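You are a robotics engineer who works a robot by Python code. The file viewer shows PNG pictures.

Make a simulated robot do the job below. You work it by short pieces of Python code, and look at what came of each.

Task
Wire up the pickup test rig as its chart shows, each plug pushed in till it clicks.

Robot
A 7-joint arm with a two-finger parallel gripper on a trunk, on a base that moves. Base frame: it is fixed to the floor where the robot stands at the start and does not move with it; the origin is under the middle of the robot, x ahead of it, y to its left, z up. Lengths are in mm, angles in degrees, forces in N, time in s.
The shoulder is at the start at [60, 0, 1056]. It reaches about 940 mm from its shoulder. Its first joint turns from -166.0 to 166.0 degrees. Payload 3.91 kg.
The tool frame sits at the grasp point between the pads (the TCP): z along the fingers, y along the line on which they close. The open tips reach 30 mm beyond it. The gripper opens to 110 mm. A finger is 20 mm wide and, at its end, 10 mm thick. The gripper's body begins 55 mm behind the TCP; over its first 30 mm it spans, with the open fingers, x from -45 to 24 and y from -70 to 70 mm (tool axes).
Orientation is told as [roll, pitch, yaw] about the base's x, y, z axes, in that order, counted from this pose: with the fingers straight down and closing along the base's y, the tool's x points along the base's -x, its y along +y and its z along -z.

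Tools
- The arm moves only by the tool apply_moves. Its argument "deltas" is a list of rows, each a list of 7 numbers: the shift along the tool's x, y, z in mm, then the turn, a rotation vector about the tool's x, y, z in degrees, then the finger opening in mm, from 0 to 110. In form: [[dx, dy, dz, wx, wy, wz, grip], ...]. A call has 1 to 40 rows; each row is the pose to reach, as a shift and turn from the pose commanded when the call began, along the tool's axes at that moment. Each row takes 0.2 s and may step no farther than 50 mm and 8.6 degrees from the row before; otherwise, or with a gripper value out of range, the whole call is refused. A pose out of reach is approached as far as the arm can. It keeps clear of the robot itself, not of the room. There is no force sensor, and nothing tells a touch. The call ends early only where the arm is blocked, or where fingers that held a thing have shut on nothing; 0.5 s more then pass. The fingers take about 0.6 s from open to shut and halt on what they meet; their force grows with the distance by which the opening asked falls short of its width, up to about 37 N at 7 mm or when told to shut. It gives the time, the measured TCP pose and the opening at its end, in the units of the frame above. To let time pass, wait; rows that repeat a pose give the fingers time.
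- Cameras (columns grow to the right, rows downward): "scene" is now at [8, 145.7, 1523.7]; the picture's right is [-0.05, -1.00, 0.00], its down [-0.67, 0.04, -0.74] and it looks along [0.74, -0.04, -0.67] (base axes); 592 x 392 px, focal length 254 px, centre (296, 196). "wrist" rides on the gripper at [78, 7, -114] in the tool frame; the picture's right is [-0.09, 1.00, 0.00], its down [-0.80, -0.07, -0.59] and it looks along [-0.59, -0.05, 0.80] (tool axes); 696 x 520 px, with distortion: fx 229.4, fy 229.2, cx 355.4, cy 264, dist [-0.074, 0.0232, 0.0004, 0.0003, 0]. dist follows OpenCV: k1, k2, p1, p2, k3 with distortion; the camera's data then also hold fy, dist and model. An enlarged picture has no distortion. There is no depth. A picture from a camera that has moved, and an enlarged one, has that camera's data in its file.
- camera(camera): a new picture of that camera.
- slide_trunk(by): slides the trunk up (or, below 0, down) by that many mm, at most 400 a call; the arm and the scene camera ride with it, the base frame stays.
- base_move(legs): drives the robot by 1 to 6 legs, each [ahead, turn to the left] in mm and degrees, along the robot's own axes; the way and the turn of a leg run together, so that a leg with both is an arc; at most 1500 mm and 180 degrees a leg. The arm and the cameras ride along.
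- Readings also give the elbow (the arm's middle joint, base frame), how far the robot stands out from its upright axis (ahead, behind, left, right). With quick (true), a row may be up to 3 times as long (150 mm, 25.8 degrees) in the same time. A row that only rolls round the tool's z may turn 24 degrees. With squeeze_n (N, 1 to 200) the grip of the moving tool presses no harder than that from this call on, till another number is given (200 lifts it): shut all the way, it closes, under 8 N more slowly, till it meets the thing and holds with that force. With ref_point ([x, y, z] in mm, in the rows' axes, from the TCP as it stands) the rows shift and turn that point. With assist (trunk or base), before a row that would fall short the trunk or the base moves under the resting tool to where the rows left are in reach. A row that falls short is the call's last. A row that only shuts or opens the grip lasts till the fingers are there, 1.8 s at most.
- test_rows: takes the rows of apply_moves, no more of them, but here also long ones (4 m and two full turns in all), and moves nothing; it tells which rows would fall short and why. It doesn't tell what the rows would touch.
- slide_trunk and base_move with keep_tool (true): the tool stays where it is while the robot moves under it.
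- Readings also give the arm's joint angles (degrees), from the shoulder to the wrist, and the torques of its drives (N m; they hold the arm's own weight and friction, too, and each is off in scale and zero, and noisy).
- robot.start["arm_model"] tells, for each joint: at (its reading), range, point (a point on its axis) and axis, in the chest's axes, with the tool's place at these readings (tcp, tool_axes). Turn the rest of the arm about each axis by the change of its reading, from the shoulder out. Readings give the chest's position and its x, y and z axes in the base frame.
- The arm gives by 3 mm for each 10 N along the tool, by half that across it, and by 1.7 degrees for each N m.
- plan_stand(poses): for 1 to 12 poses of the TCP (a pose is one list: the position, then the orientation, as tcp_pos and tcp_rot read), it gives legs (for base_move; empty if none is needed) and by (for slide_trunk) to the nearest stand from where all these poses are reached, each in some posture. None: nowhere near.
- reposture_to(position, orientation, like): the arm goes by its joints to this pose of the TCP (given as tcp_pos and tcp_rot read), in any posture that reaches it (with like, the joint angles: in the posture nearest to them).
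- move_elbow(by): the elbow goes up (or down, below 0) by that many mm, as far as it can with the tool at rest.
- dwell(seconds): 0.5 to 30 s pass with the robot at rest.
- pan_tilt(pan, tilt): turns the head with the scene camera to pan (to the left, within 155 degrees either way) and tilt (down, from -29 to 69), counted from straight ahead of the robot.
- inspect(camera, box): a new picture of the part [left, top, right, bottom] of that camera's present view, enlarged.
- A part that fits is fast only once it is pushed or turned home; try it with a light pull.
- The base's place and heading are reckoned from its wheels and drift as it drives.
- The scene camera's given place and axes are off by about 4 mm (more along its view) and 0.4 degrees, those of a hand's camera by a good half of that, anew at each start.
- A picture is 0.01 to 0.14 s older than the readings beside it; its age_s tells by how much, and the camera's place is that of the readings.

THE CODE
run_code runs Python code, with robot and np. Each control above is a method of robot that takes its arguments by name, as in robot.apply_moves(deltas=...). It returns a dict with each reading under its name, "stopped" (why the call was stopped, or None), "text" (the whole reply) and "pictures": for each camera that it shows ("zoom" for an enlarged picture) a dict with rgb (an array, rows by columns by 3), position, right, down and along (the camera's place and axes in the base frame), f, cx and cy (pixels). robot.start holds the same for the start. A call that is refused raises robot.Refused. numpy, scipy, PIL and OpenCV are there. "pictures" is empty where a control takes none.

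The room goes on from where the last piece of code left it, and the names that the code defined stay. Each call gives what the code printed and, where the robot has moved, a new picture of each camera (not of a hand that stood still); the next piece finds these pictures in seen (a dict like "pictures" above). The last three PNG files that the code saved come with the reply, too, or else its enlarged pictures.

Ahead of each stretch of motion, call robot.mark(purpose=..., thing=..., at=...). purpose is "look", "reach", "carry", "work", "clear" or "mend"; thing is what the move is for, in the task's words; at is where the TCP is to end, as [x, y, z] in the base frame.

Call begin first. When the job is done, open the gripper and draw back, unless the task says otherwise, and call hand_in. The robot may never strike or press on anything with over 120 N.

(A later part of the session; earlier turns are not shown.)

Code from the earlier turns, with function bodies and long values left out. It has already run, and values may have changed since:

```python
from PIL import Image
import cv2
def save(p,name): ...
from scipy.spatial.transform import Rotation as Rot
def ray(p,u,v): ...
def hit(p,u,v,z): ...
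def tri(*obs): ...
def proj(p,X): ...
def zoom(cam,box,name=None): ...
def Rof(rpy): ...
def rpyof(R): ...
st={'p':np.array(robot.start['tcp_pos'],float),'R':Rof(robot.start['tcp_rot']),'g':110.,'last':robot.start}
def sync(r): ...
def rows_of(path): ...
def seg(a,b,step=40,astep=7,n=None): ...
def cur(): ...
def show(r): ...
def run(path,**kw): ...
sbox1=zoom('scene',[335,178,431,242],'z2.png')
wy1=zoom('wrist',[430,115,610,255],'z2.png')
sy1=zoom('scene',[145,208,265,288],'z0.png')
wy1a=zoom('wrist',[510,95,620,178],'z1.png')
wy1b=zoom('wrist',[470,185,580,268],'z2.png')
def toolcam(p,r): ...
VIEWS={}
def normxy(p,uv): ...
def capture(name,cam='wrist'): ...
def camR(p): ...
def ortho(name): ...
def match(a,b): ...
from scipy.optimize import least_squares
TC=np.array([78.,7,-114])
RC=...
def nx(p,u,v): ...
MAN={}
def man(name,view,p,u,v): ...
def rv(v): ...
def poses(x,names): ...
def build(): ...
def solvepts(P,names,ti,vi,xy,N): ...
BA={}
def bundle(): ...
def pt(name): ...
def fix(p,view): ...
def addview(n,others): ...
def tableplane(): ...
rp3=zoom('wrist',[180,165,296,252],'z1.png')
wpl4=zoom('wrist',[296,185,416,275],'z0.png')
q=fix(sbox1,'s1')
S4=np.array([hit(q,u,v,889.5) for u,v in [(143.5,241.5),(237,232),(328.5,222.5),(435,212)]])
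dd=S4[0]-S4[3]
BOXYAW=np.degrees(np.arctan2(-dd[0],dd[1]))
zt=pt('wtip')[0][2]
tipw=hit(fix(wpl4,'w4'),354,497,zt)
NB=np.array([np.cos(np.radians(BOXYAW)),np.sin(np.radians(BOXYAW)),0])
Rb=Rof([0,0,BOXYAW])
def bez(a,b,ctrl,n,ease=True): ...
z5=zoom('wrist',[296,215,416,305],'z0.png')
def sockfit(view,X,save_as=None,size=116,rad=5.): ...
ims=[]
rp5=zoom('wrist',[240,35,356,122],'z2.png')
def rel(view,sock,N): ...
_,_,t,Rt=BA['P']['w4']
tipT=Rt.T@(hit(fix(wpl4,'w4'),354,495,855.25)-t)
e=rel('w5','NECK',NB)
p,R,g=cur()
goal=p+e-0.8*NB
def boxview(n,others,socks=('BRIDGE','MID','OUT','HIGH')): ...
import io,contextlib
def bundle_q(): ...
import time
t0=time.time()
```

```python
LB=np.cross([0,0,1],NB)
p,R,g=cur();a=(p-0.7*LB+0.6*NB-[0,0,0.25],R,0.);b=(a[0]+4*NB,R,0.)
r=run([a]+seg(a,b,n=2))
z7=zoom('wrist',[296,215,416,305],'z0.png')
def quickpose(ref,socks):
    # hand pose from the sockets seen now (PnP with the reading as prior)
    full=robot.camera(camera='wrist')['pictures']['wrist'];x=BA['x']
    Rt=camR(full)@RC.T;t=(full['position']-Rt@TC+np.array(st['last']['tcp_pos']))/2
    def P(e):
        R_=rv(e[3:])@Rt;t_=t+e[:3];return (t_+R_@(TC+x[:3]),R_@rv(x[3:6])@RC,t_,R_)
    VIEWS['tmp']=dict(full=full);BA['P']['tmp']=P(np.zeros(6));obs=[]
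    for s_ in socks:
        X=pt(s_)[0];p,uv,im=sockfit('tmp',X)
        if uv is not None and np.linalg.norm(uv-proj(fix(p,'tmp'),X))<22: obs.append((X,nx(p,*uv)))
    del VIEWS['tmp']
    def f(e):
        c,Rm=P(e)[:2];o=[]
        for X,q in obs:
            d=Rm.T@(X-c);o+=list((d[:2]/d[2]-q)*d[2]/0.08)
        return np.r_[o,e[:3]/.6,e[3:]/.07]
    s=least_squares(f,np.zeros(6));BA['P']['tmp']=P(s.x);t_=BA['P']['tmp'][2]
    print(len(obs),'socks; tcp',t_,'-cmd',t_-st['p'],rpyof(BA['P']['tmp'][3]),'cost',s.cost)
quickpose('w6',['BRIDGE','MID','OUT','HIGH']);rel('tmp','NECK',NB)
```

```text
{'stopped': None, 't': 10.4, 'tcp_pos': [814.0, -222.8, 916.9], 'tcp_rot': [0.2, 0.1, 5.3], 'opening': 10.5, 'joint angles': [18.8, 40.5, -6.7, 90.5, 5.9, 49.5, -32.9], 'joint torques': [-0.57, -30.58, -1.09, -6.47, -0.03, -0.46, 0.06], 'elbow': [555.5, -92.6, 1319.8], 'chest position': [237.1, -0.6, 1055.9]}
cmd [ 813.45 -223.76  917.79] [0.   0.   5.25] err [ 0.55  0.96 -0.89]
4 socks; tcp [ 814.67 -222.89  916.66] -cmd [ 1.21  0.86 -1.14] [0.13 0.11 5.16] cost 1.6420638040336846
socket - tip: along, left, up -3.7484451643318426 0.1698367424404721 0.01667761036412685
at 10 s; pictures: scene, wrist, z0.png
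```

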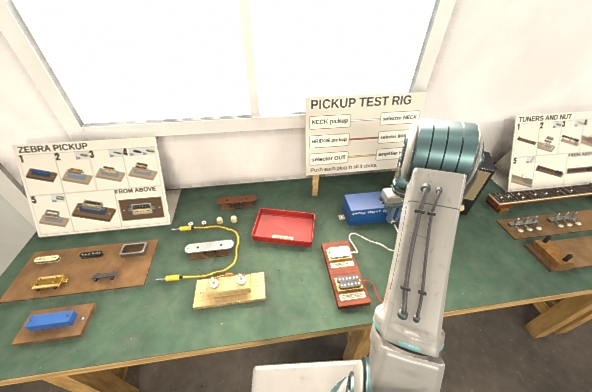

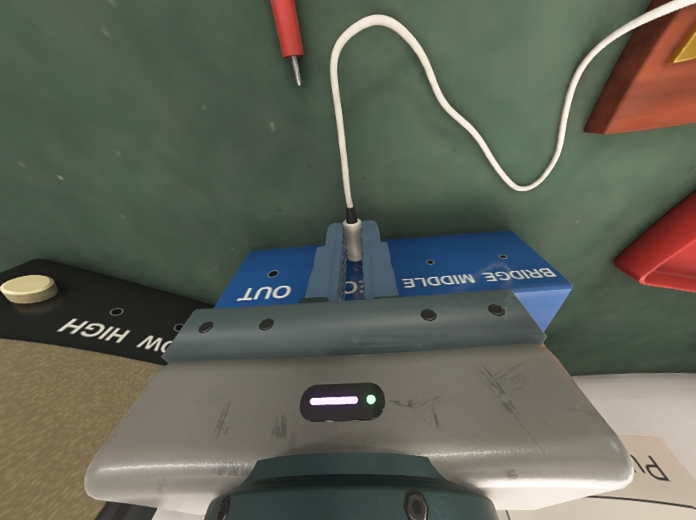

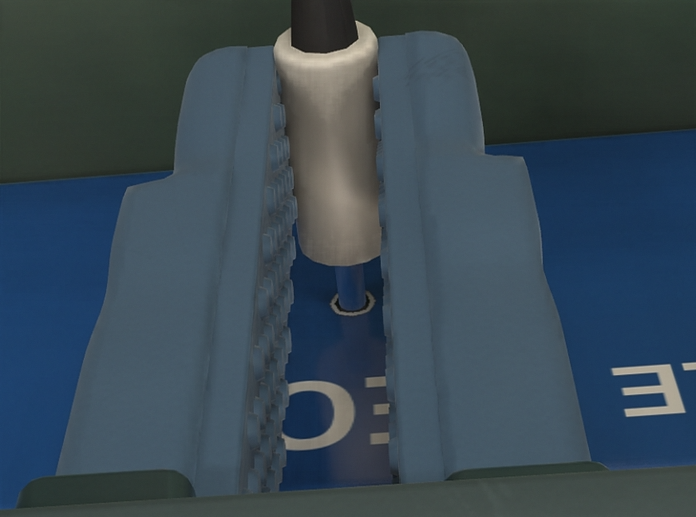

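```python
p,R,g=cur();r=run(seg(cur(),(p+13.5*NB,R,0.),n=5))
z8=zoom('wrist',[296,215,416,305],'z0.png')
quickpose('w6',['BRIDGE','MID','OUT','HIGH']);rel('tmp','NECK',NB)
```

```text
{'stopped': None, 't': 11.8, 'tcp_pos': [823.8, -222.2, 916.6], 'tcp_rot': [0.3, 0.7, 5.2], 'opening': 10.5, 'joint angles': [18.3, 41.8, -6.7, 87.9, 5.7, 51.4, -32.1], 'joint torques': [-1.48, -31.58, 0.83, -8.8, 0.92, -2.33, 0.09], 'elbow': [562.9, -92.8, 1313.9], 'chest position': [236.6, -0.6, 1055.9]}
cmd [ 826.9  -222.52  917.79] [0.   0.   5.25] err [-3.1   0.32 -1.19]
4 socks; tcp [ 823.82 -222.07  916.89] -cmd [-3.08  0.45 -0.9 ] [0.22 0.69 5.11] cost 1.2392441942041457
socket - tip: along, left, up -12.662214105167553 0.16914398383251322 0.08032325968861187
at 12 s; pictures: scene, wrist, z0.png
```

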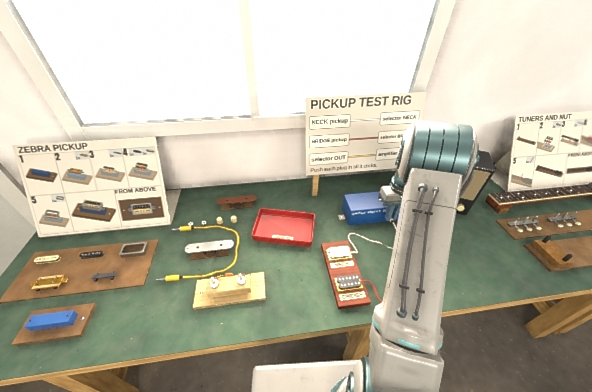

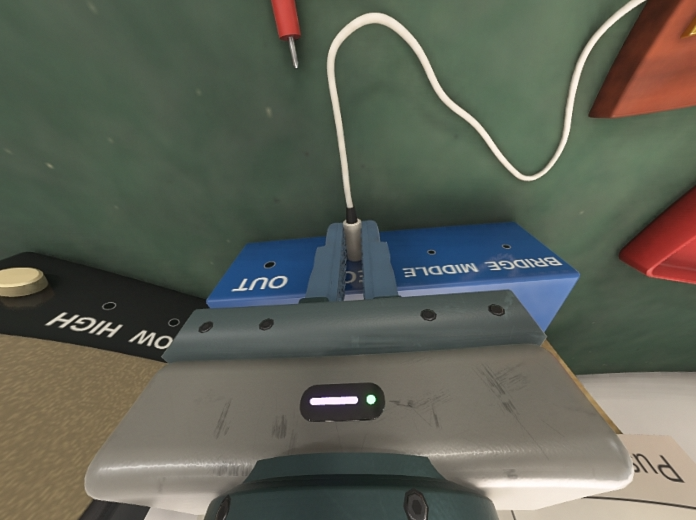

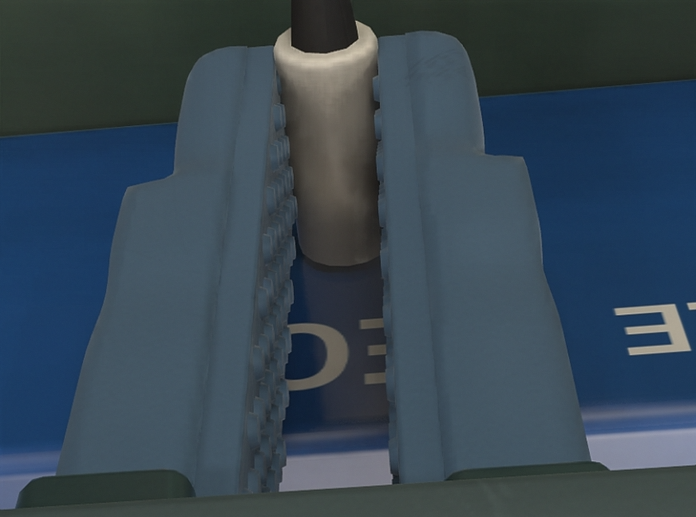

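```python
q=fix(rp5,'w5');a,b=hit(q,376,416,855.2),hit(q,344.5,259,855.2);print(a,b,np.linalg.norm(a-b))
p,R,g=cur();r=run(seg(cur(),(p+4*NB,R,0.),n=3))
z9=zoom('wrist',[296,215,416,305],'z0.png')
quickpose('w6',['BRIDGE','MID','OUT','HIGH']);rel('tmp','NECK',NB)
```

```text
[ 728.82 -255.62  855.2 ] [ 715.24 -257.04  855.2 ] 13.6463997231061
{'stopped': None, 't': 12.6, 'tcp_pos': [824.9, -222.7, 916.5], 'tcp_rot': [0.4, 0.6, 5.2], 'opening': 10.5, 'joint angles': [18.3, 42.2, -6.7, 87.3, 5.7, 51.8, -32.0], 'joint torques': [-2.28, -32.38, 0.72, -10.79, 0.94, -3.54, 0.11], 'elbow': [566.7, -94.0, 1314.3], 'chest position': [235.8, 0.8, 1055.8]}
cmd [ 830.88 -222.16  917.79] [0.   0.   5.25] err [-5.98 -0.54 -1.29]
4 socks; tcp [ 825.7  -221.97  916.88] -cmd [-5.19  0.19 -0.92] [0.32 0.72 5.16] cost 1.3677257610161508
socket - tip: along, left, up -14.52459520255825 0.17306466816828606 0.10957654303808795
at 13 s; pictures: scene, wrist, z0.png
```

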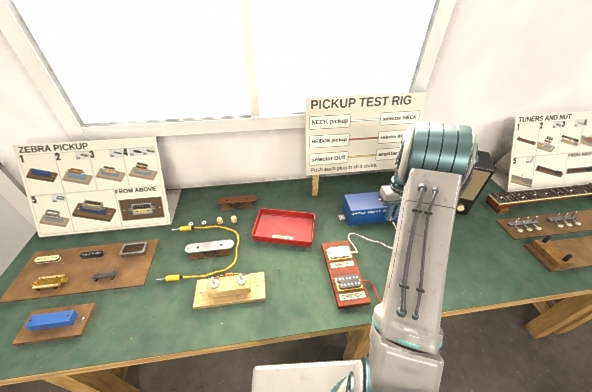

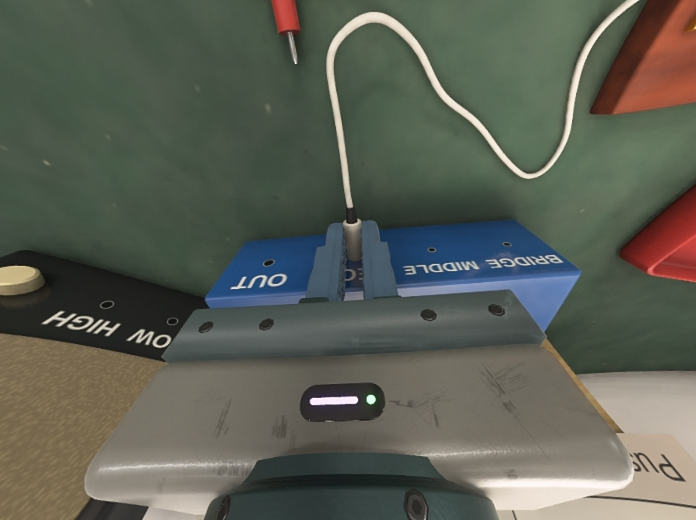

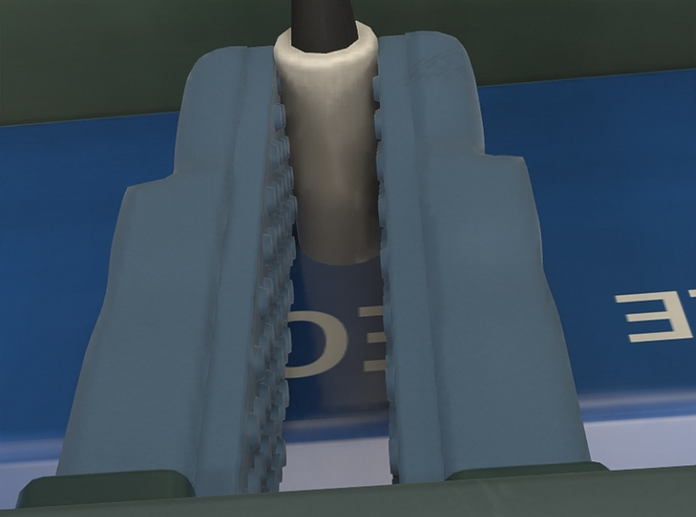

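```python
p,R,g=cur();robot.mark(purpose='work',thing='light pull on white plug in selector NECK',at=(p-8.5*NB).tolist())
r=run(seg(cur(),(p-8.5*NB,R,0.),n=3))
z10=zoom('wrist',[296,215,416,305],'z0.png')
quickpose('w6',['BRIDGE','MID','OUT','HIGH']);rel('tmp','NECK',NB)
```

```text
{'stopped': None, 't': 13.4, 'tcp_pos': [824.5, -222.5, 916.1], 'tcp_rot': [0.0, -0.1, 5.2], 'opening': 10.5, 'joint angles': [18.4, 41.4, -6.6, 88.7, 5.8, 50.1, -32.2], 'joint torques': [1.12, -29.84, -1.15, -4.9, -0.17, 0.77, -0.05], 'elbow': [561.7, -90.2, 1315.1], 'chest position': [238.1, 0.0, 1055.8]}
cmd [ 822.42 -222.93  917.79] [0.   0.   5.25] err [ 2.08  0.43 -1.69]
4 socks; tcp [ 825.23 -221.83  916.55] -cmd [ 2.81  1.1  -1.24] [ 0.01 -0.16  5.13] cost 2.6356783229330643
socket - tip: along, left, up -14.49239040285016 0.15300655627206045 -0.020959707809197425
at 13 s; pictures: scene, wrist, z0.png
```

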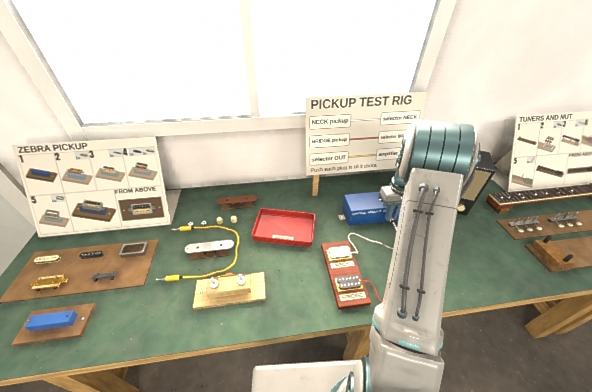

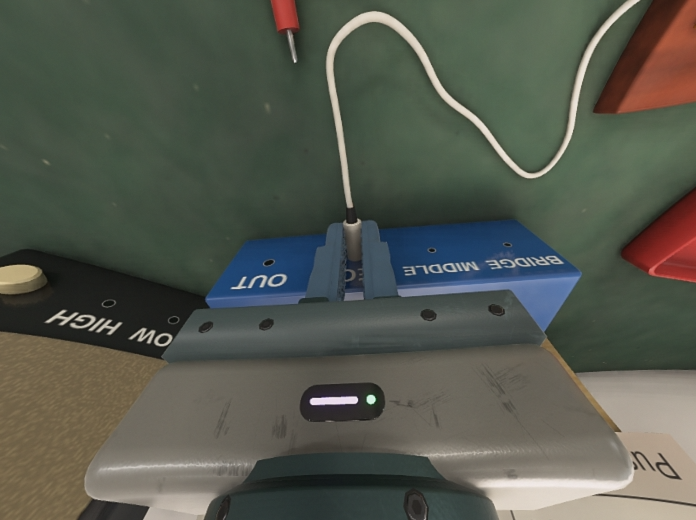

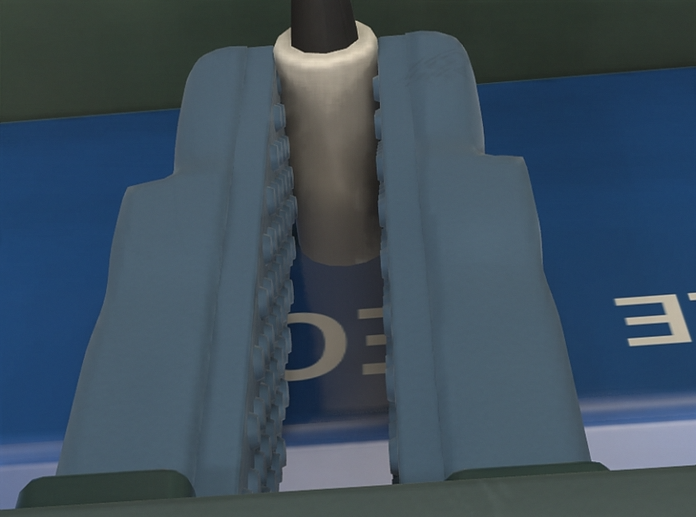

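```python
zz=zoom('wrist',[250,0,400,112],'z0.png');q=fix(zz,'tmp')
full=fix(robot.camera(camera='wrist')['pictures']['wrist'],'tmp')
for u,v in [(333,120),(329,80),(328,60),(332,40),(345,25),(360,17),(380,17)]: print(hit(full,u,v,851.2))
print('red tip',hit(full,295,62,855.2))
q=fix(rp3,'w3')
for n,(u,v) in dict(tip=(448,477),fL=(355,398),fR=(459,374),bL=(249,160),bR=(364,131),back=(264,43)).items(): print(n,hit(q,u,v,855.2))
```

```text
[ 758.72 -235.21  851.2 ]
[ 737.13 -236.66  851.2 ]
[ 727.54 -236.71  851.2 ]
[ 718.72 -233.93  851.2 ]
[ 712.57 -226.46  851.2 ]
[ 709.44 -218.26  851.2 ]
[ 709.38 -207.4   851.2 ]
red tip [ 728.76 -255.43  855.2 ]
tip [ 728.43 -255.68  855.2 ]
fL [ 717.51 -264.05  855.2 ]
fR [ 714.08 -250.86  855.2 ]
bL [ 689.1  -267.06  855.2 ]
bR [ 685.8  -253.97  855.2 ]
back [ 677.17 -261.54  855.2 ]
at 13 s; pictures: z0.png
```

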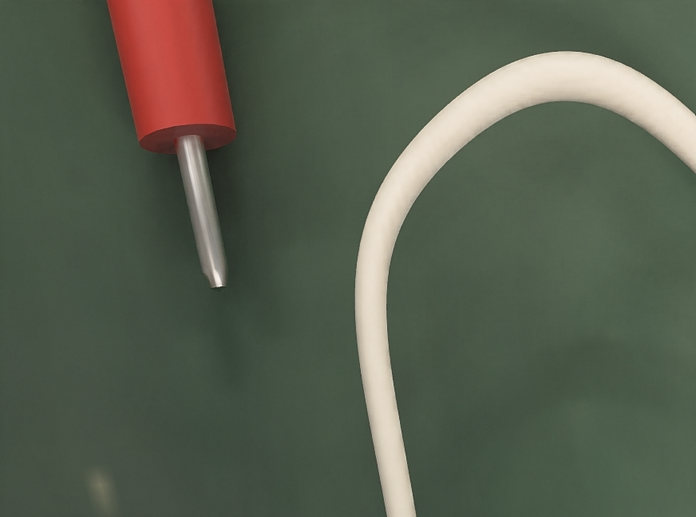

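```python
p,R,g=cur()
robot.mark(purpose='clear',thing='white neck pickup plug',at=(p+[-6,-0.5,22]).tolist())
a=(p+1.2*NB,R,26.);b=(p+[-6,-0.5,22],R,26.)
r=run([(p,R,26.)]+seg((p,R,26.),b,n=2))
rg=np.array([699.3,-258.85,881.0])-[1.6,0.4,-1.2]
robot.mark(purpose='reach',thing='red bridge pickup plug',at=rg.tolist())
r=run(bez(cur(),(rg,Rof([0,0,6.4]),24.),[st['p']+[-50,-12,15],rg+[0,0,75]],10))
capture('w7');rpl7=zoom('wrist',[296,185,416,275],'z0.png')
addview('w7',['w1','w2','w3','w5']);bundle()
```

```text
{'stopped': None, 't': 14.7, 'tcp_pos': [817.0, -225.3, 938.1], 'tcp_rot': [-0.1, -0.2, 5.1], 'opening': 26.4, 'joint angles': [18.7, 38.7, -6.8, 89.6, 5.5, 51.9, -32.5], 'joint torques': [-0.57, -27.59, -0.86, -5.52, -0.06, 0.15, 0.03], 'elbow': [547.7, -92.0, 1328.7], 'chest position': [237.6, 0.1, 1055.8]}
cmd [ 816.42 -223.43  939.79] [0.   0.   5.25] err [ 0.58 -1.87 -1.69]
{'stopped': None, 't': 17.2, 'tcp_pos': [698.6, -257.7, 882.9], 'tcp_rot': [0.2, 0.1, 6.0], 'opening': 23.5, 'joint angles': [27.8, 34.1, -6.3, 110.5, 6.1, 35.8, -44.0], 'joint torques': [0.81, -24.14, -0.73, -4.1, -0.14, -0.05, -0.04], 'elbow': [512.5, -113.9, 1351.5], 'chest position': [236.5, -0.5, 1054.8]}
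cmd [ 697.7  -259.25  882.2 ] [0.  0.  6.4] err [0.9  1.55 0.7 ]
w7 717 features
w1 w7 17; w2 w7 18; w3 w7 31; w5 w7 7; 
tracks 614 med 0.23726193805515977
hand [ 0.45  0.51  4.66 -0.1  -0.21 -0.12] sd [0.66 0.29 1.29 0.08 0.11 0.11] scene [-6.88 -4.02  4.89 -0.56 -0.09  0.03] fing [ 0.55 -0.04 -0.  ]
w1 230 [ 0.4  -0.01  0.05 -0.02 -0.06  0.  ] tcp-cmd [0.86 0.66 0.03] rot [-0.03 -0.02  0.04]
s1 173 [-0.07 -0.04  0.05 -0.01 -0.    0.  ] 
w2 150 [-0.44  0.03  0.02  0.05 -0.05 -0.05] tcp-cmd [1.32 0.38 0.58] rot [ 0.1  -0.2   5.13]
w3 181 [ 0.62  0.01  0.37 -0.05  0.01  0.04] tcp-cmd [ 2.14  0.32 -1.11] rot [0.07 0.27 6.11]
w4 167 [-0.17 -0.4  -0.61  0.03 -0.07  0.07] tcp-cmd [1.64 0.37 0.38] rot [0.03 0.17 6.1 ]
w5 261 [-0.32  0.25  0.23 -0.06  0.05 -0.04] tcp-cmd [ 1.11  0.37 -1.14] rot [ 0.03 -0.19  5.11]
w6 245 [ 0.06 -0.   -0.16  0.02  0.1   0.02] tcp-cmd [ 1.29  0.89 -1.13] rot [ 0.03 -0.23  5.12]
w7 25 [-0.07  0.13 -0.05  0.03 -0.   -0.02] tcp-cmd [1.05 1.04 0.64] rot [0.02 0.08 6.09]
at 17 s; pictures: scene, wrist, z0.png
```

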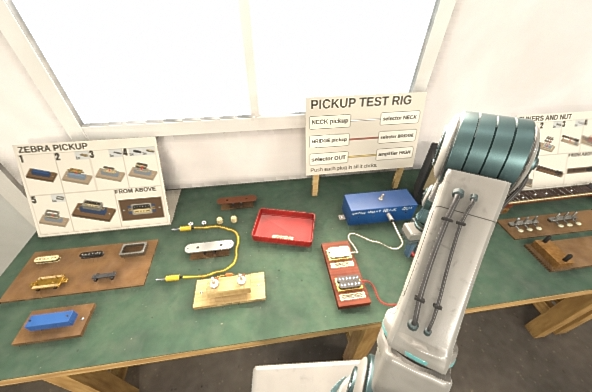

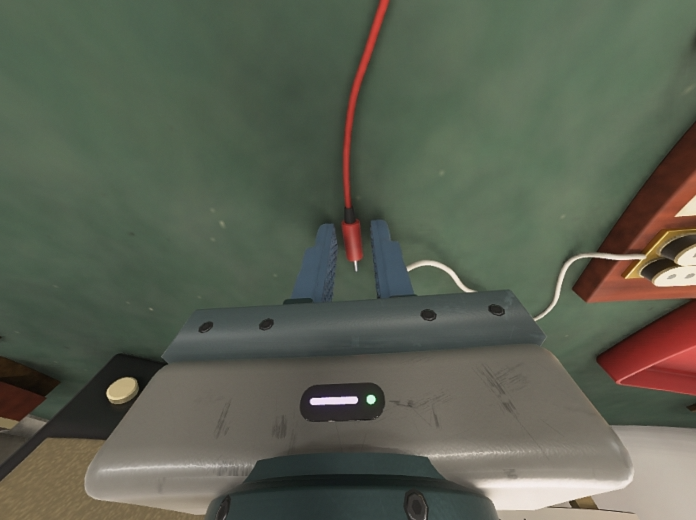

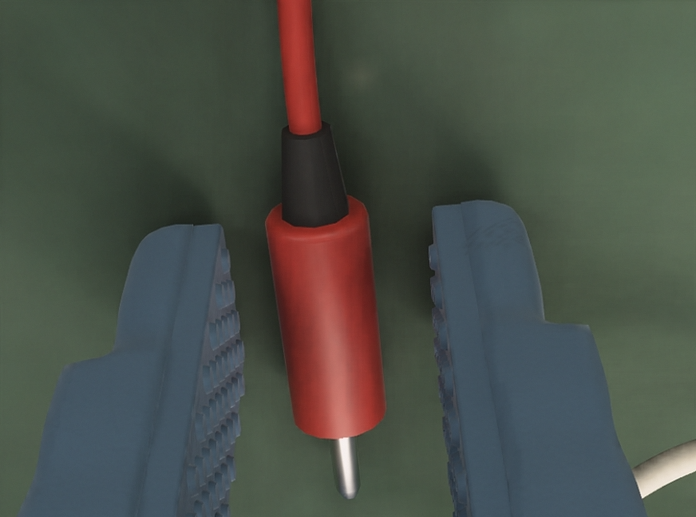

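```python
p,R,g=cur();r=run([(p+[0,-0.5,0],R,0.)])
capture('w8');rpl8=zoom('wrist',[296,185,416,275],'z0.png')
addview('w8',['w3','w7']);bundle_q();print(BA['P']['w8'][2],rpyof(BA['P']['w8'][3]));tb=tableplane()
sb=zoom('scene',[335,185,435,252],'z1.png')
```

```text
{'stopped': None, 't': 17.8, 'tcp_pos': [698.5, -257.9, 882.6], 'tcp_rot': [0.2, 0.1, 6.0], 'opening': 10.6, 'joint angles': [27.8, 34.1, -6.3, 110.5, 6.1, 35.8, -44.0], 'joint torques': [0.04, -24.02, -0.71, -4.48, -0.08, 0.07, 0.0], 'elbow': [513.4, -117.5, 1349.1], 'chest position': [236.5, -0.6, 1054.8]}
cmd [ 697.7  -259.75  882.2 ] [0.  0.  6.4] err [0.8  1.85 0.4 ]
w8 793 features
w3 w8 42; w7 w8 166; 
[ 698.47 -258.48  882.59] [0.   0.09 6.1 ]
table [848.88  -0.11  -0.15] 64
at 18 s; pictures: scene, wrist, z0.png, z1.png
```

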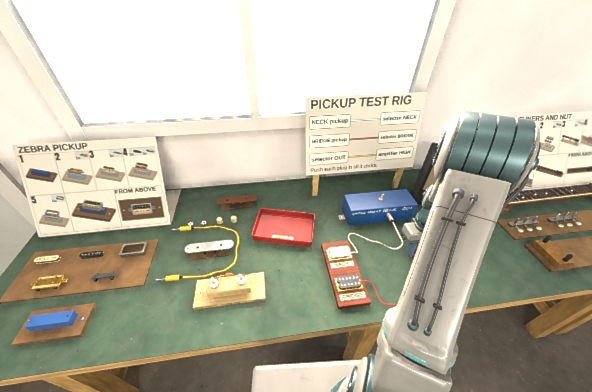

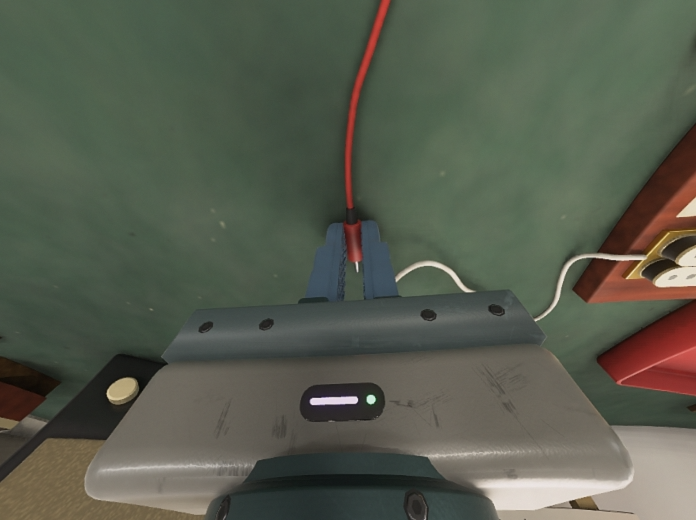

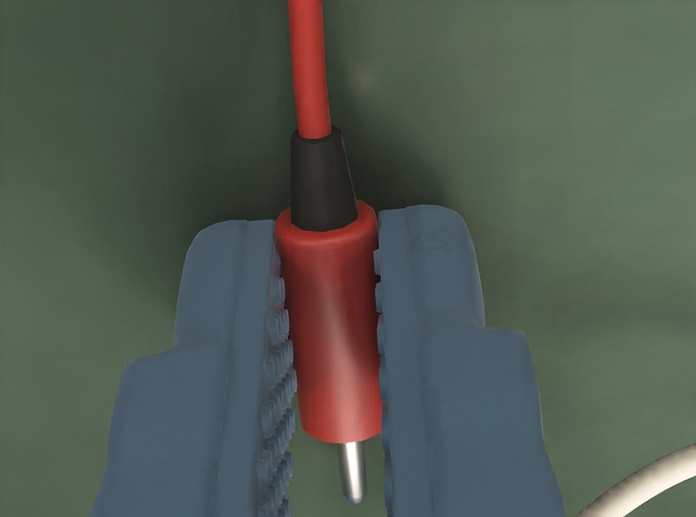

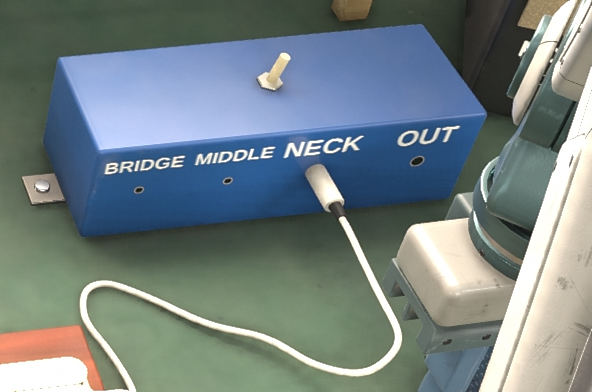

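```python
_,_,t,Rt=BA['P']['w4'];print('white was',Rt.T@(hit(fix(wpl4,'w4'),354,495,tb[0]+6.15)-t))
_,_,t,Rt=BA['P']['w8'];tipT=Rt.T@(hit(fix(rpl8,'w8'),356.5,499,tb[0]+6.2)-t);print(tipT)
for n in ('BRIDGE','MID','NECK','OUT'): print(n,pt(n)[0])
goal=pt('BRIDGE')[0]-3*NB-Rb@tipT-[1.2,0.4,-1.1];print(goal)
robot.mark(purpose='carry',thing='red bridge pickup plug to selector BRIDGE',at=goal.tolist())
r=run(bez(cur(),(goal,Rb,0.),[st['p']+[0,0,60],[715,-130,945],goal-60*NB],13))
boxview('w9',['w1','w2','w5','w6'],socks=('MID','OUT'))
z11=zoom('wrist',[296,215,416,305],'z0.png');rel('w9','BRIDGE',NB)
print(proj(fix(z11,'w9'),pt('BRIDGE')[0]),proj(fix(z11,'w9'),BA['P']['w9'][2]+BA['P']['w9'][3]@tipT))
```

```text
white was [-29.87  -0.03  27.49]
[-30.56   0.25  27.47]
BRIDGE [ 830.94 -110.96  888.68]
MID [ 835.79 -165.75  889.02]
NECK [ 840.57 -220.35  889.41]
OUT [ 847.28 -285.25  888.71]
[ 796.34 -114.68  917.25]
{'stopped': None, 't': 20.8, 'tcp_pos': [797.2, -112.9, 918.0], 'tcp_rot': [0.1, 0.2, 5.0], 'opening': 10.6, 'joint angles': [8.6, 34.2, -5.5, 102.1, 4.4, 44.1, -21.4], 'joint torques': [0.18, -25.94, -0.64, -4.84, -0.01, -0.05, -0.01], 'elbow': [535.8, -40.4, 1346.7], 'chest position': [236.7, -0.4, 1054.8]}
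cmd [ 796.34 -114.68  917.25] [0.   0.   5.25] err [0.86 1.78 0.75]
w9 1593 features
w1 w9 29; w2 w9 52; w5 w9 17; w6 w9 30; 
w9 tcp [ 797.64 -113.52  918.06] -cmd [1.3  1.16 0.81] [0.01 0.17 5.02]
socket - tip: along, left, up 3.5395340420108052 -0.5690445299966428 -3.7545118982723125
[353.94 334.  ] [356.24 330.72]
at 21 s; pictures: scene, wrist, z0.png
```

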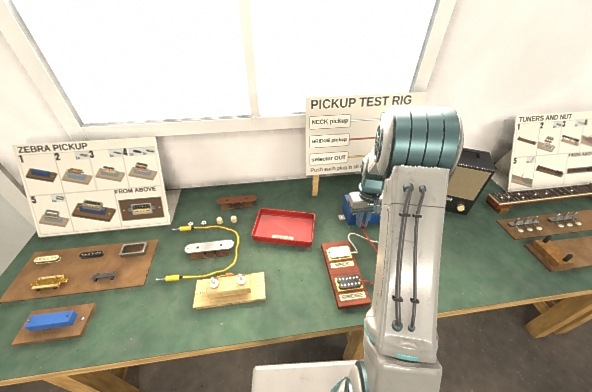

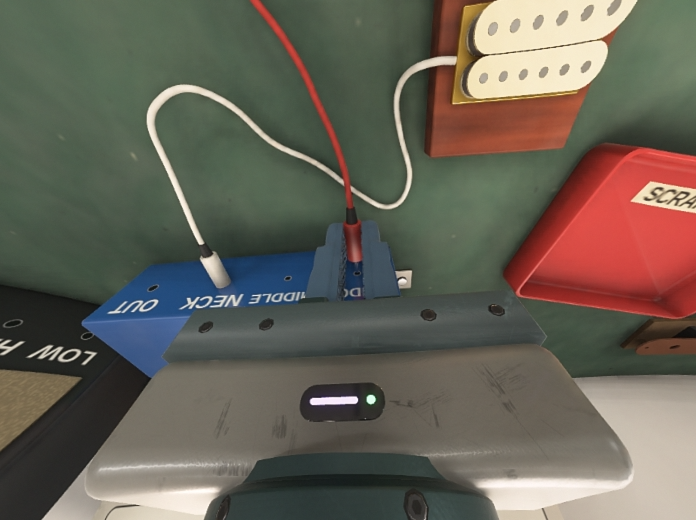

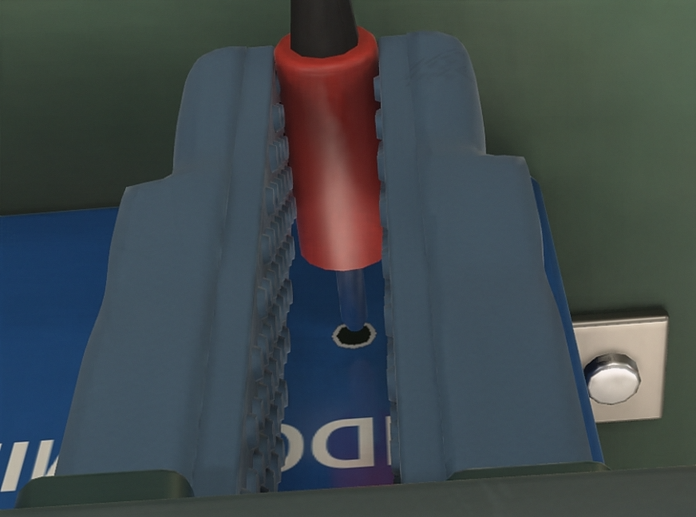

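```python
man('BRIDGE','w9',z11,353.5,334.5)
bundle();tb=tableplane()
for n in MAN: print(n,*pt(n))
def tz(x,y): return tb@[1,(x-720)/100,(y+190)/100]
_,_,t,Rt=BA['P']['w4'];tipT=Rt.T@(hit(fix(wpl4,'w4'),354,495,tz(749,-181)+6.1)-t);print(tipT);rel('w6','NECK',NB)
_,_,t,Rt=BA['P']['w8'];tipT=Rt.T@(hit(fix(rpl8,'w8'),356.5,499,tz(728,-255)+6.1)-t);print(tipT)
e=rel('w9','BRIDGE',NB)
```

```text
tracks 725 med 0.2524907401940439
hand [ 0.61  0.29  4.77 -0.13 -0.18 -0.19] sd [0.31 0.22 0.94 0.07 0.08 0.08] scene [-7.18 -4.51  5.36 -0.55 -0.05  0.08] fing [ 0.61 -0.01  0.32]
w1 235 [ 0.2  -0.07  0.24 -0.04 -0.04 -0.01] tcp-cmd [0.66 0.6  0.21] rot [-0.05 -0.    0.02]
s1 173 [-0.07 -0.05  0.05 -0.01 -0.    0.  ] 
w2 158 [-0.47 -0.08  0.08  0.04 -0.01 -0.06] tcp-cmd [1.28 0.27 0.63] rot [ 0.1  -0.17  5.11]
w3 181 [ 0.47 -0.06  0.3  -0.05  0.02  0.03] tcp-cmd [ 2.    0.25 -1.18] rot [0.07 0.29 6.1 ]
w4 165 [-0.31 -0.45 -0.68  0.02 -0.05  0.06] tcp-cmd [1.5  0.32 0.31] rot [0.02 0.18 6.09]
w5 253 [-0.4   0.26  0.13 -0.07  0.08 -0.03] tcp-cmd [ 1.03  0.38 -1.25] rot [ 0.03 -0.16  5.12]
w6 241 [-0.    0.01 -0.28  0.01  0.13  0.03] tcp-cmd [ 1.22  0.91 -1.25] rot [ 0.03 -0.2   5.13]
w7 127 [-0.19 -0.04 -0.32  0.03 -0.   -0.02] tcp-cmd [0.92 0.86 0.37] rot [0.02 0.08 6.09]
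w8 127 [-0.31 -0.19  0.02  0.03  0.   -0.02] tcp-cmd [0.7  0.96 0.41] rot [0.02 0.09 6.09]
w9 48 [ 0.39 -0.32 -0.3  -0.   -0.1   0.08] tcp-cmd [1.19 1.17 0.81] rot [0.   0.17 5.02]
table [848.88  -0.13  -0.09] 60
wtip [ 749.11 -181.13  855.24] [1.8  0.55 0.14 0.37]
rtip [ 728.47 -255.87  855.18] [1.79 0.53 0.62 0.16]
NECK [ 840.33 -220.39  889.45] [0.36 0.14 0.12]
MID [ 835.53 -165.71  888.93] [0.65 0.49 0.17 0.21 0.31]
OUT [ 847.   -285.22  888.92] [0.98 0.96 0.34 0.16 0.16]
LOW [ 917.15 -395.76  886.96] [0.35 0.25]
HIGH [ 893.43 -444.51  888.8 ] [0.5  0.07 0.27 0.28 0.39]
BRIDGE [ 830.45 -110.96  888.79] [0.2  0.26 0.11 0.23]
[-29.77  -0.04  27.49]
socket - tip: along, left, up 0.498378888065006 -0.5057394964872023 0.034091497321696806
[-30.53   0.23  27.54]
socket - tip: along, left, up 2.575555200425944 -0.5935544675442456 -1.6423525087060398
at 21 s; pictures: none, as the robot has not moved
```

```python
p,R,g=cur();goal=p+e-0.4*NB
robot.mark(purpose='work',thing='push red plug into selector BRIDGE',at=(goal+15*NB).tolist())
r=run(seg(cur(),(goal,R,0.),n=2))
z12=zoom('wrist',[296,215,416,305],'z0.png')
quickpose('w9',['MID','OUT','HIGH']);e=rel('tmp','BRIDGE',NB);print(proj(fix(z12,'tmp'),pt('BRIDGE')[0]))
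```

```text
{'stopped': None, 't': 21.5, 'tcp_pos': [799.7, -113.5, 916.7], 'tcp_rot': [0.1, 0.1, 5.1], 'opening': 10.6, 'joint angles': [8.7, 34.7, -5.4, 101.7, 4.4, 44.0, -21.4], 'joint torques': [0.02, -25.01, -0.47, -5.22, -0.06, 0.13, 0.03], 'elbow': [540.4, -43.0, 1344.8], 'chest position': [236.6, -0.5, 1054.8]}
cmd [ 798.56 -115.07  915.61] [0.   0.   5.25] err [1.14 1.57 1.09]
3 socks; tcp [ 799.74 -113.83  916.08] -cmd [1.18 1.25 0.48] [-0.    0.15  5.05] cost 0.9531093023578052
socket - tip: along, left, up 0.38553137442242974 -0.08632020885570575 0.3209795415118606
[356.08 330.5 ]
at 22 s; pictures: scene, wrist, z0.png
```

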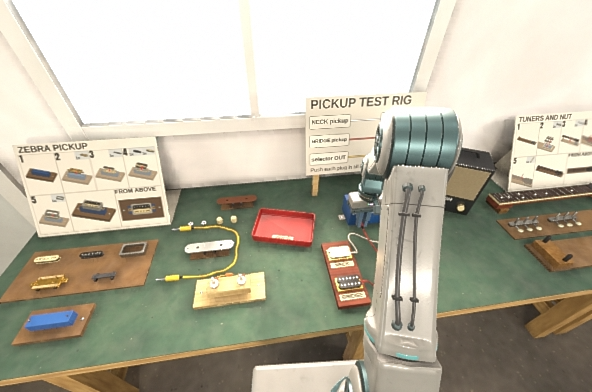

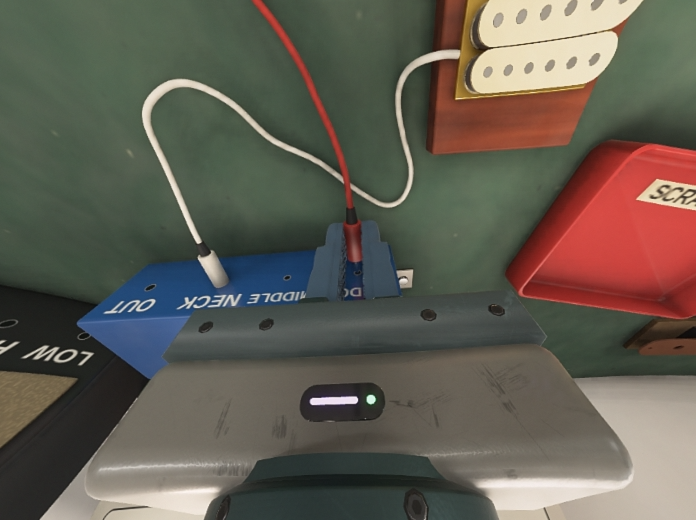

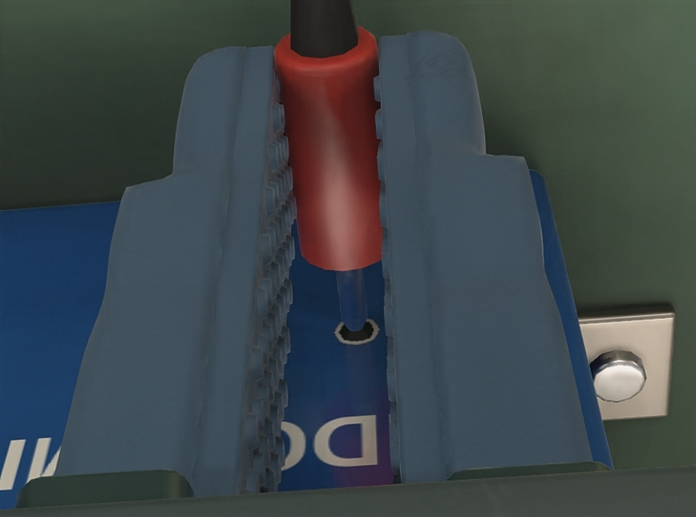

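```python
p0,R,g=cur();p0=p0+[0,0,0.2]
r=run(seg(cur(),(p0+6*NB,R,0.),n=3))
if r['joint torques'][5]>-1.5:
    r=run(seg(cur(),(p0+21.4*NB,R,0.),n=6))
z13=zoom('wrist',[296,215,416,305],'z0.png')
quickpose('w9',['MID','OUT','HIGH']);e=rel('tmp','BRIDGE',NB)
```

```text
{'stopped': None, 't': 22.4, 'tcp_pos': [803.5, -113.0, 915.9], 'tcp_rot': [0.2, 0.3, 5.1], 'opening': 10.6, 'joint angles': [8.6, 35.3, -5.4, 100.5, 4.4, 44.7, -21.3], 'joint torques': [-0.46, -25.84, -0.91, -5.93, -0.1, -0.77, 0.06], 'elbow': [544.7, -41.6, 1342.4], 'chest position': [236.2, -0.5, 1054.9]}
cmd [ 804.53 -114.52  915.81] [0.   0.   5.25] err [-1.03  1.52  0.09]
{'stopped': None, 't': 23.9, 'tcp_pos': [814.3, -112.0, 916.4], 'tcp_rot': [0.2, 0.8, 5.2], 'opening': 10.6, 'joint angles': [8.4, 36.9, -5.3, 97.5, 4.4, 46.7, -20.8], 'joint torques': [-1.57, -26.08, 0.27, -9.86, 0.48, -3.52, 0.11], 'elbow': [551.8, -40.1, 1337.3], 'chest position': [235.2, 0.5, 1055.6]}
cmd [ 819.87 -113.11  915.81] [0.   0.   5.25] err [-5.57  1.11  0.59]
2 socks; tcp [ 814.97 -112.53  916.06] -cmd [-4.89  0.59  0.25] [0.16 0.73 5.16] cost 0.2423420900339166
socket - tip: along, left, up -14.620384820654698 -0.12447153832262595 0.6524703212429586
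at 24 s; pictures: scene, wrist, z0.png
```

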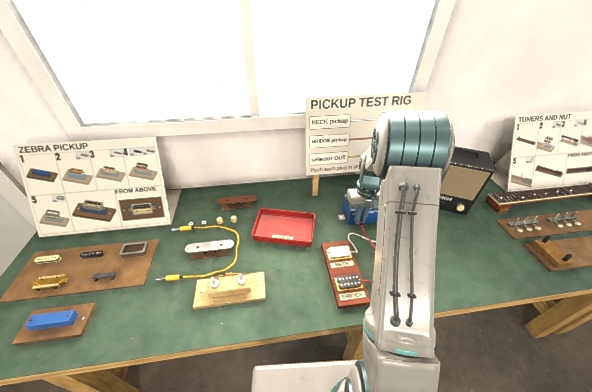

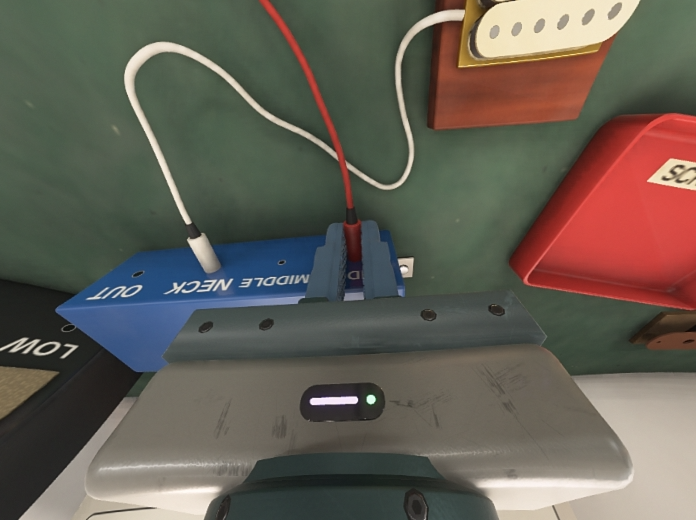

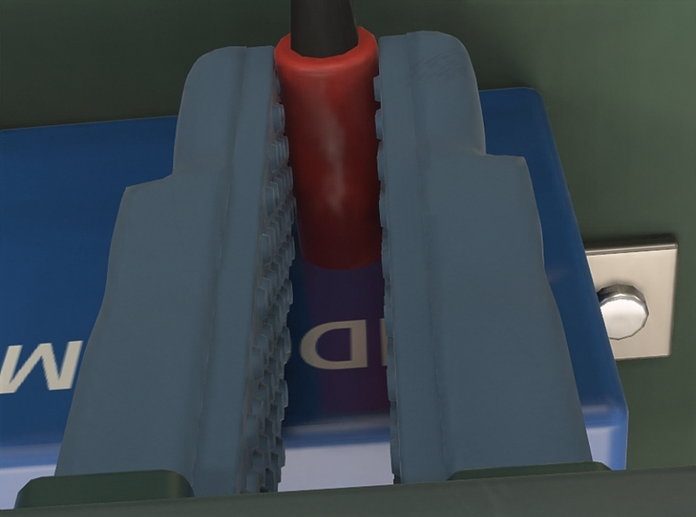

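```python
p,R,g=cur();robot.mark(purpose='work',thing='light pull on red plug in selector BRIDGE',at=(p-8.7*NB).tolist())
r=run(seg(cur(),(p-8.7*NB,R,0.),n=3))
z14=zoom('wrist',[296,215,416,305],'z0.png')
quickpose('w9',['MID','OUT']);e=rel('tmp','BRIDGE',NB)
sa=zoom('scene',[420,140,520,225],'z1.png')
sy=zoom('scene',[130,190,290,315],'z2.png')
```

```text
{'stopped': None, 't': 24.8, 'tcp_pos': [813.9, -111.9, 916.0], 'tcp_rot': [-0.1, -0.2, 5.1], 'opening': 10.6, 'joint angles': [8.5, 36.1, -5.3, 98.9, 4.5, 45.0, -21.0], 'joint torques': [1.77, -24.04, -1.56, -3.38, -0.42, 0.78, -0.01], 'elbow': [545.6, -40.7, 1340.7], 'chest position': [237.1, 0.5, 1055.3]}
cmd [ 811.2  -113.91  915.81] [0.   0.   5.25] err [2.7  2.01 0.19]
2 socks; tcp [ 814.26 -112.38  916.02] -cmd [3.06 1.53 0.21] [ 0.03 -0.16  5.2 ] cost 0.5301329101187537
socket - tip: along, left, up -14.355398586494662 -0.2858954925940192 0.2218201540285918
at 25 s; pictures: scene, wrist, z0.png, z1.png, z2.png
```

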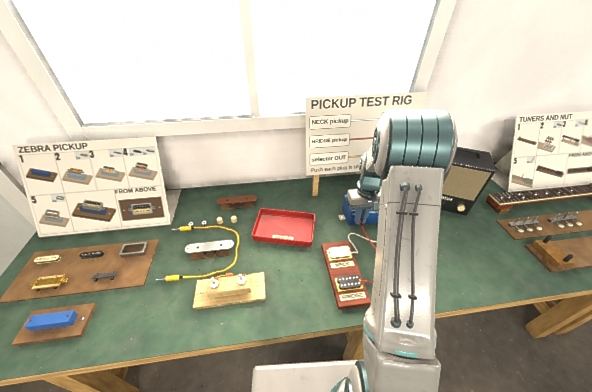

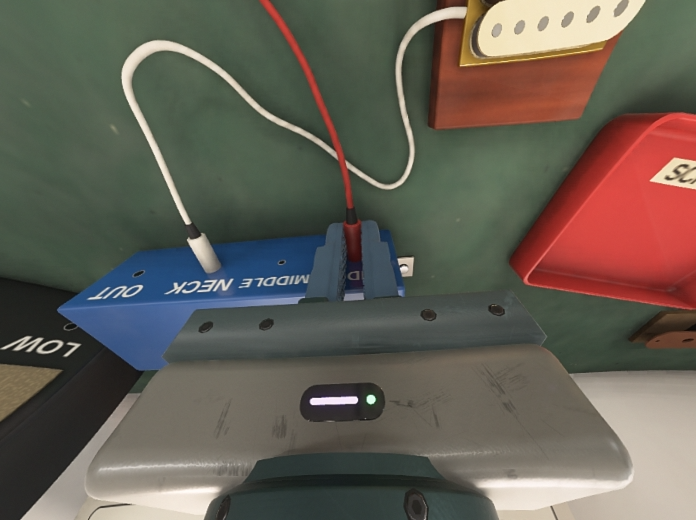

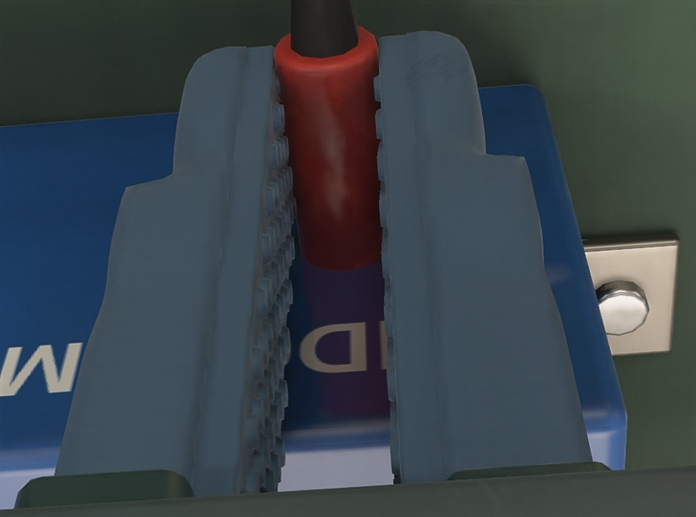

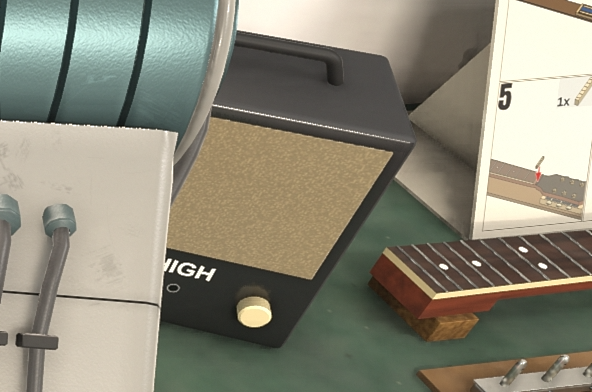

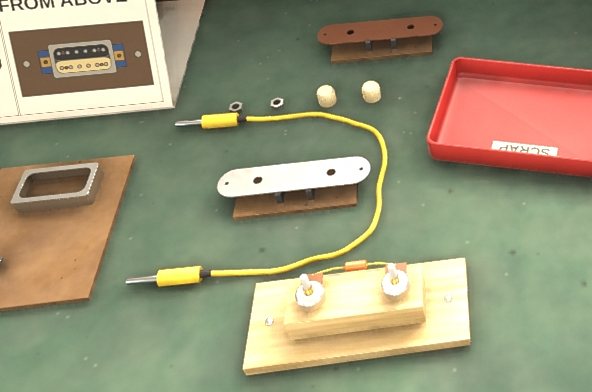

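```python
for a in [('Atip','s1',sy1,56,351),('Atip','w1',wy1a,535,230),('Aback','s1',sy1,188,338),('Aback','w1',wy1a,265,275),('Btip','s1',sy1,133,105),('Btip','w1',wy1b,541,254),('Bback','s1',sy1,243,97),('Bback','w1',wy1b,333,280),
          ('pl1','s1',sy1,212,198),('pl1','w1',wy1b,442,41),('pl2','s1',sy1,422,175),('pl2','w1',wy1b,34,108),('nut1','s1',sy1,226,77),('nut1','w1',wy1b,358,319)]: man(*a)
for n in ['Atip','Aback','Btip','Bback','pl1','pl2','nut1']: print(n,*pt(n))
YP={n:pt(n)[0] for n in ['Atip','Aback','Btip','Bback','nut1']}
for n in YP: del MAN[n]
q=fix(wy1,'w1')
cab=np.array([hit(q,u,v,851.5) for u,v in [(465,92),(400,99),(340,105),(280,130),(215,152),(165,192),(145,230),(135,290),(122,350),(124,395),(140,414),(190,430),(235,438),(300,428),(355,423)]])
sl=np.r_[0,np.cumsum(np.linalg.norm(np.diff(cab,axis=0),axis=1))];print(np.c_[cab,sl])
q=fix(wy1a,'w1')
for n,(u,v) in dict(tip=(535,230),f1=(437,221),f2=(430,271),b1=(298,245),b2=(290,296),back=(265,275)).items(): print(n,hit(q,u,v,856))
q=fix(sa,'s1');print('amp',hit(q,282,348,849))
o,d=ray(q,415,143);c=hit(q,282,348,849);tt=np.linalg.lstsq(d[:2,None],(c-o)[:2],rcond=None)[0][0];print(o+d*tt)
q=fix(sy1,'s1');print('knobs',hit(q,368,68,849),hit(q,439,62,849),'chart corner',hit(q,130,80,849),'tray',hit(q,528,130,882))
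```

```text
Atip [640.73 518.   857.64] [1.46 1.1 ]
Aback [646.59 443.73 856.07] [1.03 0.75]
Btip [829.92 531.39 858.05] [1.02 0.75]
Bback [835.9  457.57 856.02] [0.96 0.68]
pl1 [737.41 449.35 870.59] [0.49 0.35]
pl2 [749.38 317.45 871.09] [0.08 0.05]
nut1 [854.65 473.81 856.4 ] [0.07 0.05]
[[647.85 448.26 851.5    0.  ]
 [648.31 416.32 851.5   31.94]
 [648.53 386.51 851.5   61.75]
 [657.82 359.25 851.5   90.55]
 [665.72 328.02 851.5  122.77]
 [683.84 306.   851.5  151.28]
 [703.32 299.34 851.5  171.87]
 [737.42 300.7  851.5  206.  ]
 [774.6  300.34 851.5  243.18]
 [805.52 307.54 851.5  274.93]
 [820.11 320.54 851.5  294.47]
 [834.8  355.77 851.5  332.63]
 [843.43 386.95 851.5  364.99]
 [839.44 427.46 851.5  405.69]
 [838.72 462.15 851.5  440.39]]
tip [641.25 519.99 856.  ]
f1 [636.33 489.24 856.  ]
f2 [649.88 494.05 856.  ]
b1 [639.31 450.44 856.  ]
b2 [653.3  454.34 856.  ]
back [646.74 444.05 856.  ]
amp [ 860.32 -536.04  849.  ]
[ 861.35 -535.08 1052.94]
knobs [865.99 376.36 849.  ] [869.82 325.35 849.  ] chart corner [861.34 545.73 849.  ] tray [775.2  249.55 882.  ]
at 25 s; pictures: none, as the robot has not moved
```

```python
p,R,g=cur()
robot.mark(purpose='clear',thing='red bridge pickup plug',at=(p+[-6,-0.5,24]).tolist())
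b=(p+[-6,-0.5,24],R,28.)
r=run([(p,R,28.)]+seg((p,R,28.),b,n=2))
RA=Rof([0,0,94.2]);hov=np.array([644.,470.,925.])
robot.mark(purpose='reach',thing='yellow lead, near plug',at=[644,470,882])
path=bez(cur(),(hov,RA,32.),[st['p']+[-30,10,90],hov+[0,-60,120]],24)
rows=np.array(rows_of(path));print(np.linalg.norm(np.diff(rows[:,:3],axis=0),axis=1).max(),robot.test_rows(deltas=rows.tolist())['text'])
r=run(path)
capture('w10');ya=zoom('wrist',[296,170,426,267],'z0.png')
addview('w10',['w1','s1']);bundle();tb=tableplane()
```

```text
{'stopped': None, 't': 26.0, 'tcp_pos': [805.8, -114.3, 939.3], 'tcp_rot': [-0.1, -0.3, 5.1], 'opening': 28.1, 'joint angles': [8.6, 33.0, -5.5, 99.8, 4.2, 47.2, -21.1], 'joint torques': [0.4, -24.44, -0.72, -5.3, -0.11, 0.09, -0.02], 'elbow': [530.4, -39.7, 1354.2], 'chest position': [237.1, 0.6, 1056.7]}
cmd [ 805.2  -114.41  939.81] [0.   0.   5.25] err [ 0.6   0.11 -0.51]
47.03113120873505 every row is in reach
{'stopped': None, 't': 31.3, 'tcp_pos': [646.3, 470.9, 924.1], 'tcp_rot': [-0.2, 0.1, 94.3], 'opening': 30.4, 'joint angles': [-40.3, 44.3, 20.5, 84.7, -17.6, 54.2, -28.4], 'joint torques': [-0.2, -28.64, 2.82, -5.54, -0.13, 0.1, -0.02], 'elbow': [511.6, 198.0, 1301.0], 'chest position': [237.3, 0.9, 1057.2]}
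cmd [644. 470. 925.] [ 0.   0.  94.2] err [ 2.3  0.9 -0.9]
w10 1558 features
w1 w10 30; s1 w10 19; 
tracks 751 med 0.25560399047388443
hand [-0.12  0.42  6.37 -0.14 -0.23 -0.08] sd [0.24 0.19 0.88 0.04 0.06 0.05] scene [-6.03 -4.04  3.46 -0.51 -0.1  -0.02] fing [ 0.19 -0.11  0.56]
w1 254 [ 0.6  -0.04  0.29 -0.02 -0.04 -0.  ] tcp-cmd [1.06 0.63 0.26] rot [-0.02  0.    0.03]
s1 182 [-0.06 -0.04  0.03 -0.01 -0.   -0.  ] 
w2 158 [-0.43  0.09  0.03  0.05 -0.02 -0.05] tcp-cmd [1.33 0.44 0.58] rot [ 0.1  -0.18  5.12]
w3 181 [ 0.65  0.11  0.39 -0.05  0.01  0.04] tcp-cmd [ 2.17  0.42 -1.1 ] rot [0.07 0.28 6.1 ]
w4 165 [-0.14 -0.28 -0.59  0.02 -0.06  0.06] tcp-cmd [1.67 0.49 0.4 ] rot [0.03 0.17 6.09]
w5 253 [-0.4   0.31  0.24 -0.07  0.07 -0.03] tcp-cmd [ 1.03  0.43 -1.14] rot [ 0.03 -0.17  5.12]
w6 241 [-0.01  0.06 -0.16  0.01  0.12  0.03] tcp-cmd [ 1.21  0.95 -1.13] rot [ 0.02 -0.21  5.13]
w7 127 [-0.14  0.29 -0.28  0.02 -0.02 -0.02] tcp-cmd [0.97 1.19 0.41] rot [0.01 0.07 6.09]
w8 127 [-0.26  0.14  0.06  0.03 -0.02 -0.03] tcp-cmd [0.75 1.29 0.45] rot [0.02 0.07 6.08]
w9 48 [ 0.62 -0.34 -0.15  0.   -0.11  0.08] tcp-cmd [1.41 1.15 0.96] rot [0.   0.17 5.02]
w10 33 [-0.19 -0.08 -0.22  0.01 -0.01  0.  ] tcp-cmd [ 1.99  0.94 -1.16] rot [-0.06  0.13 94.16]
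table [847.58  -0.1   -0.05] 70
at 31 s; pictures: scene, wrist, z0.png
```

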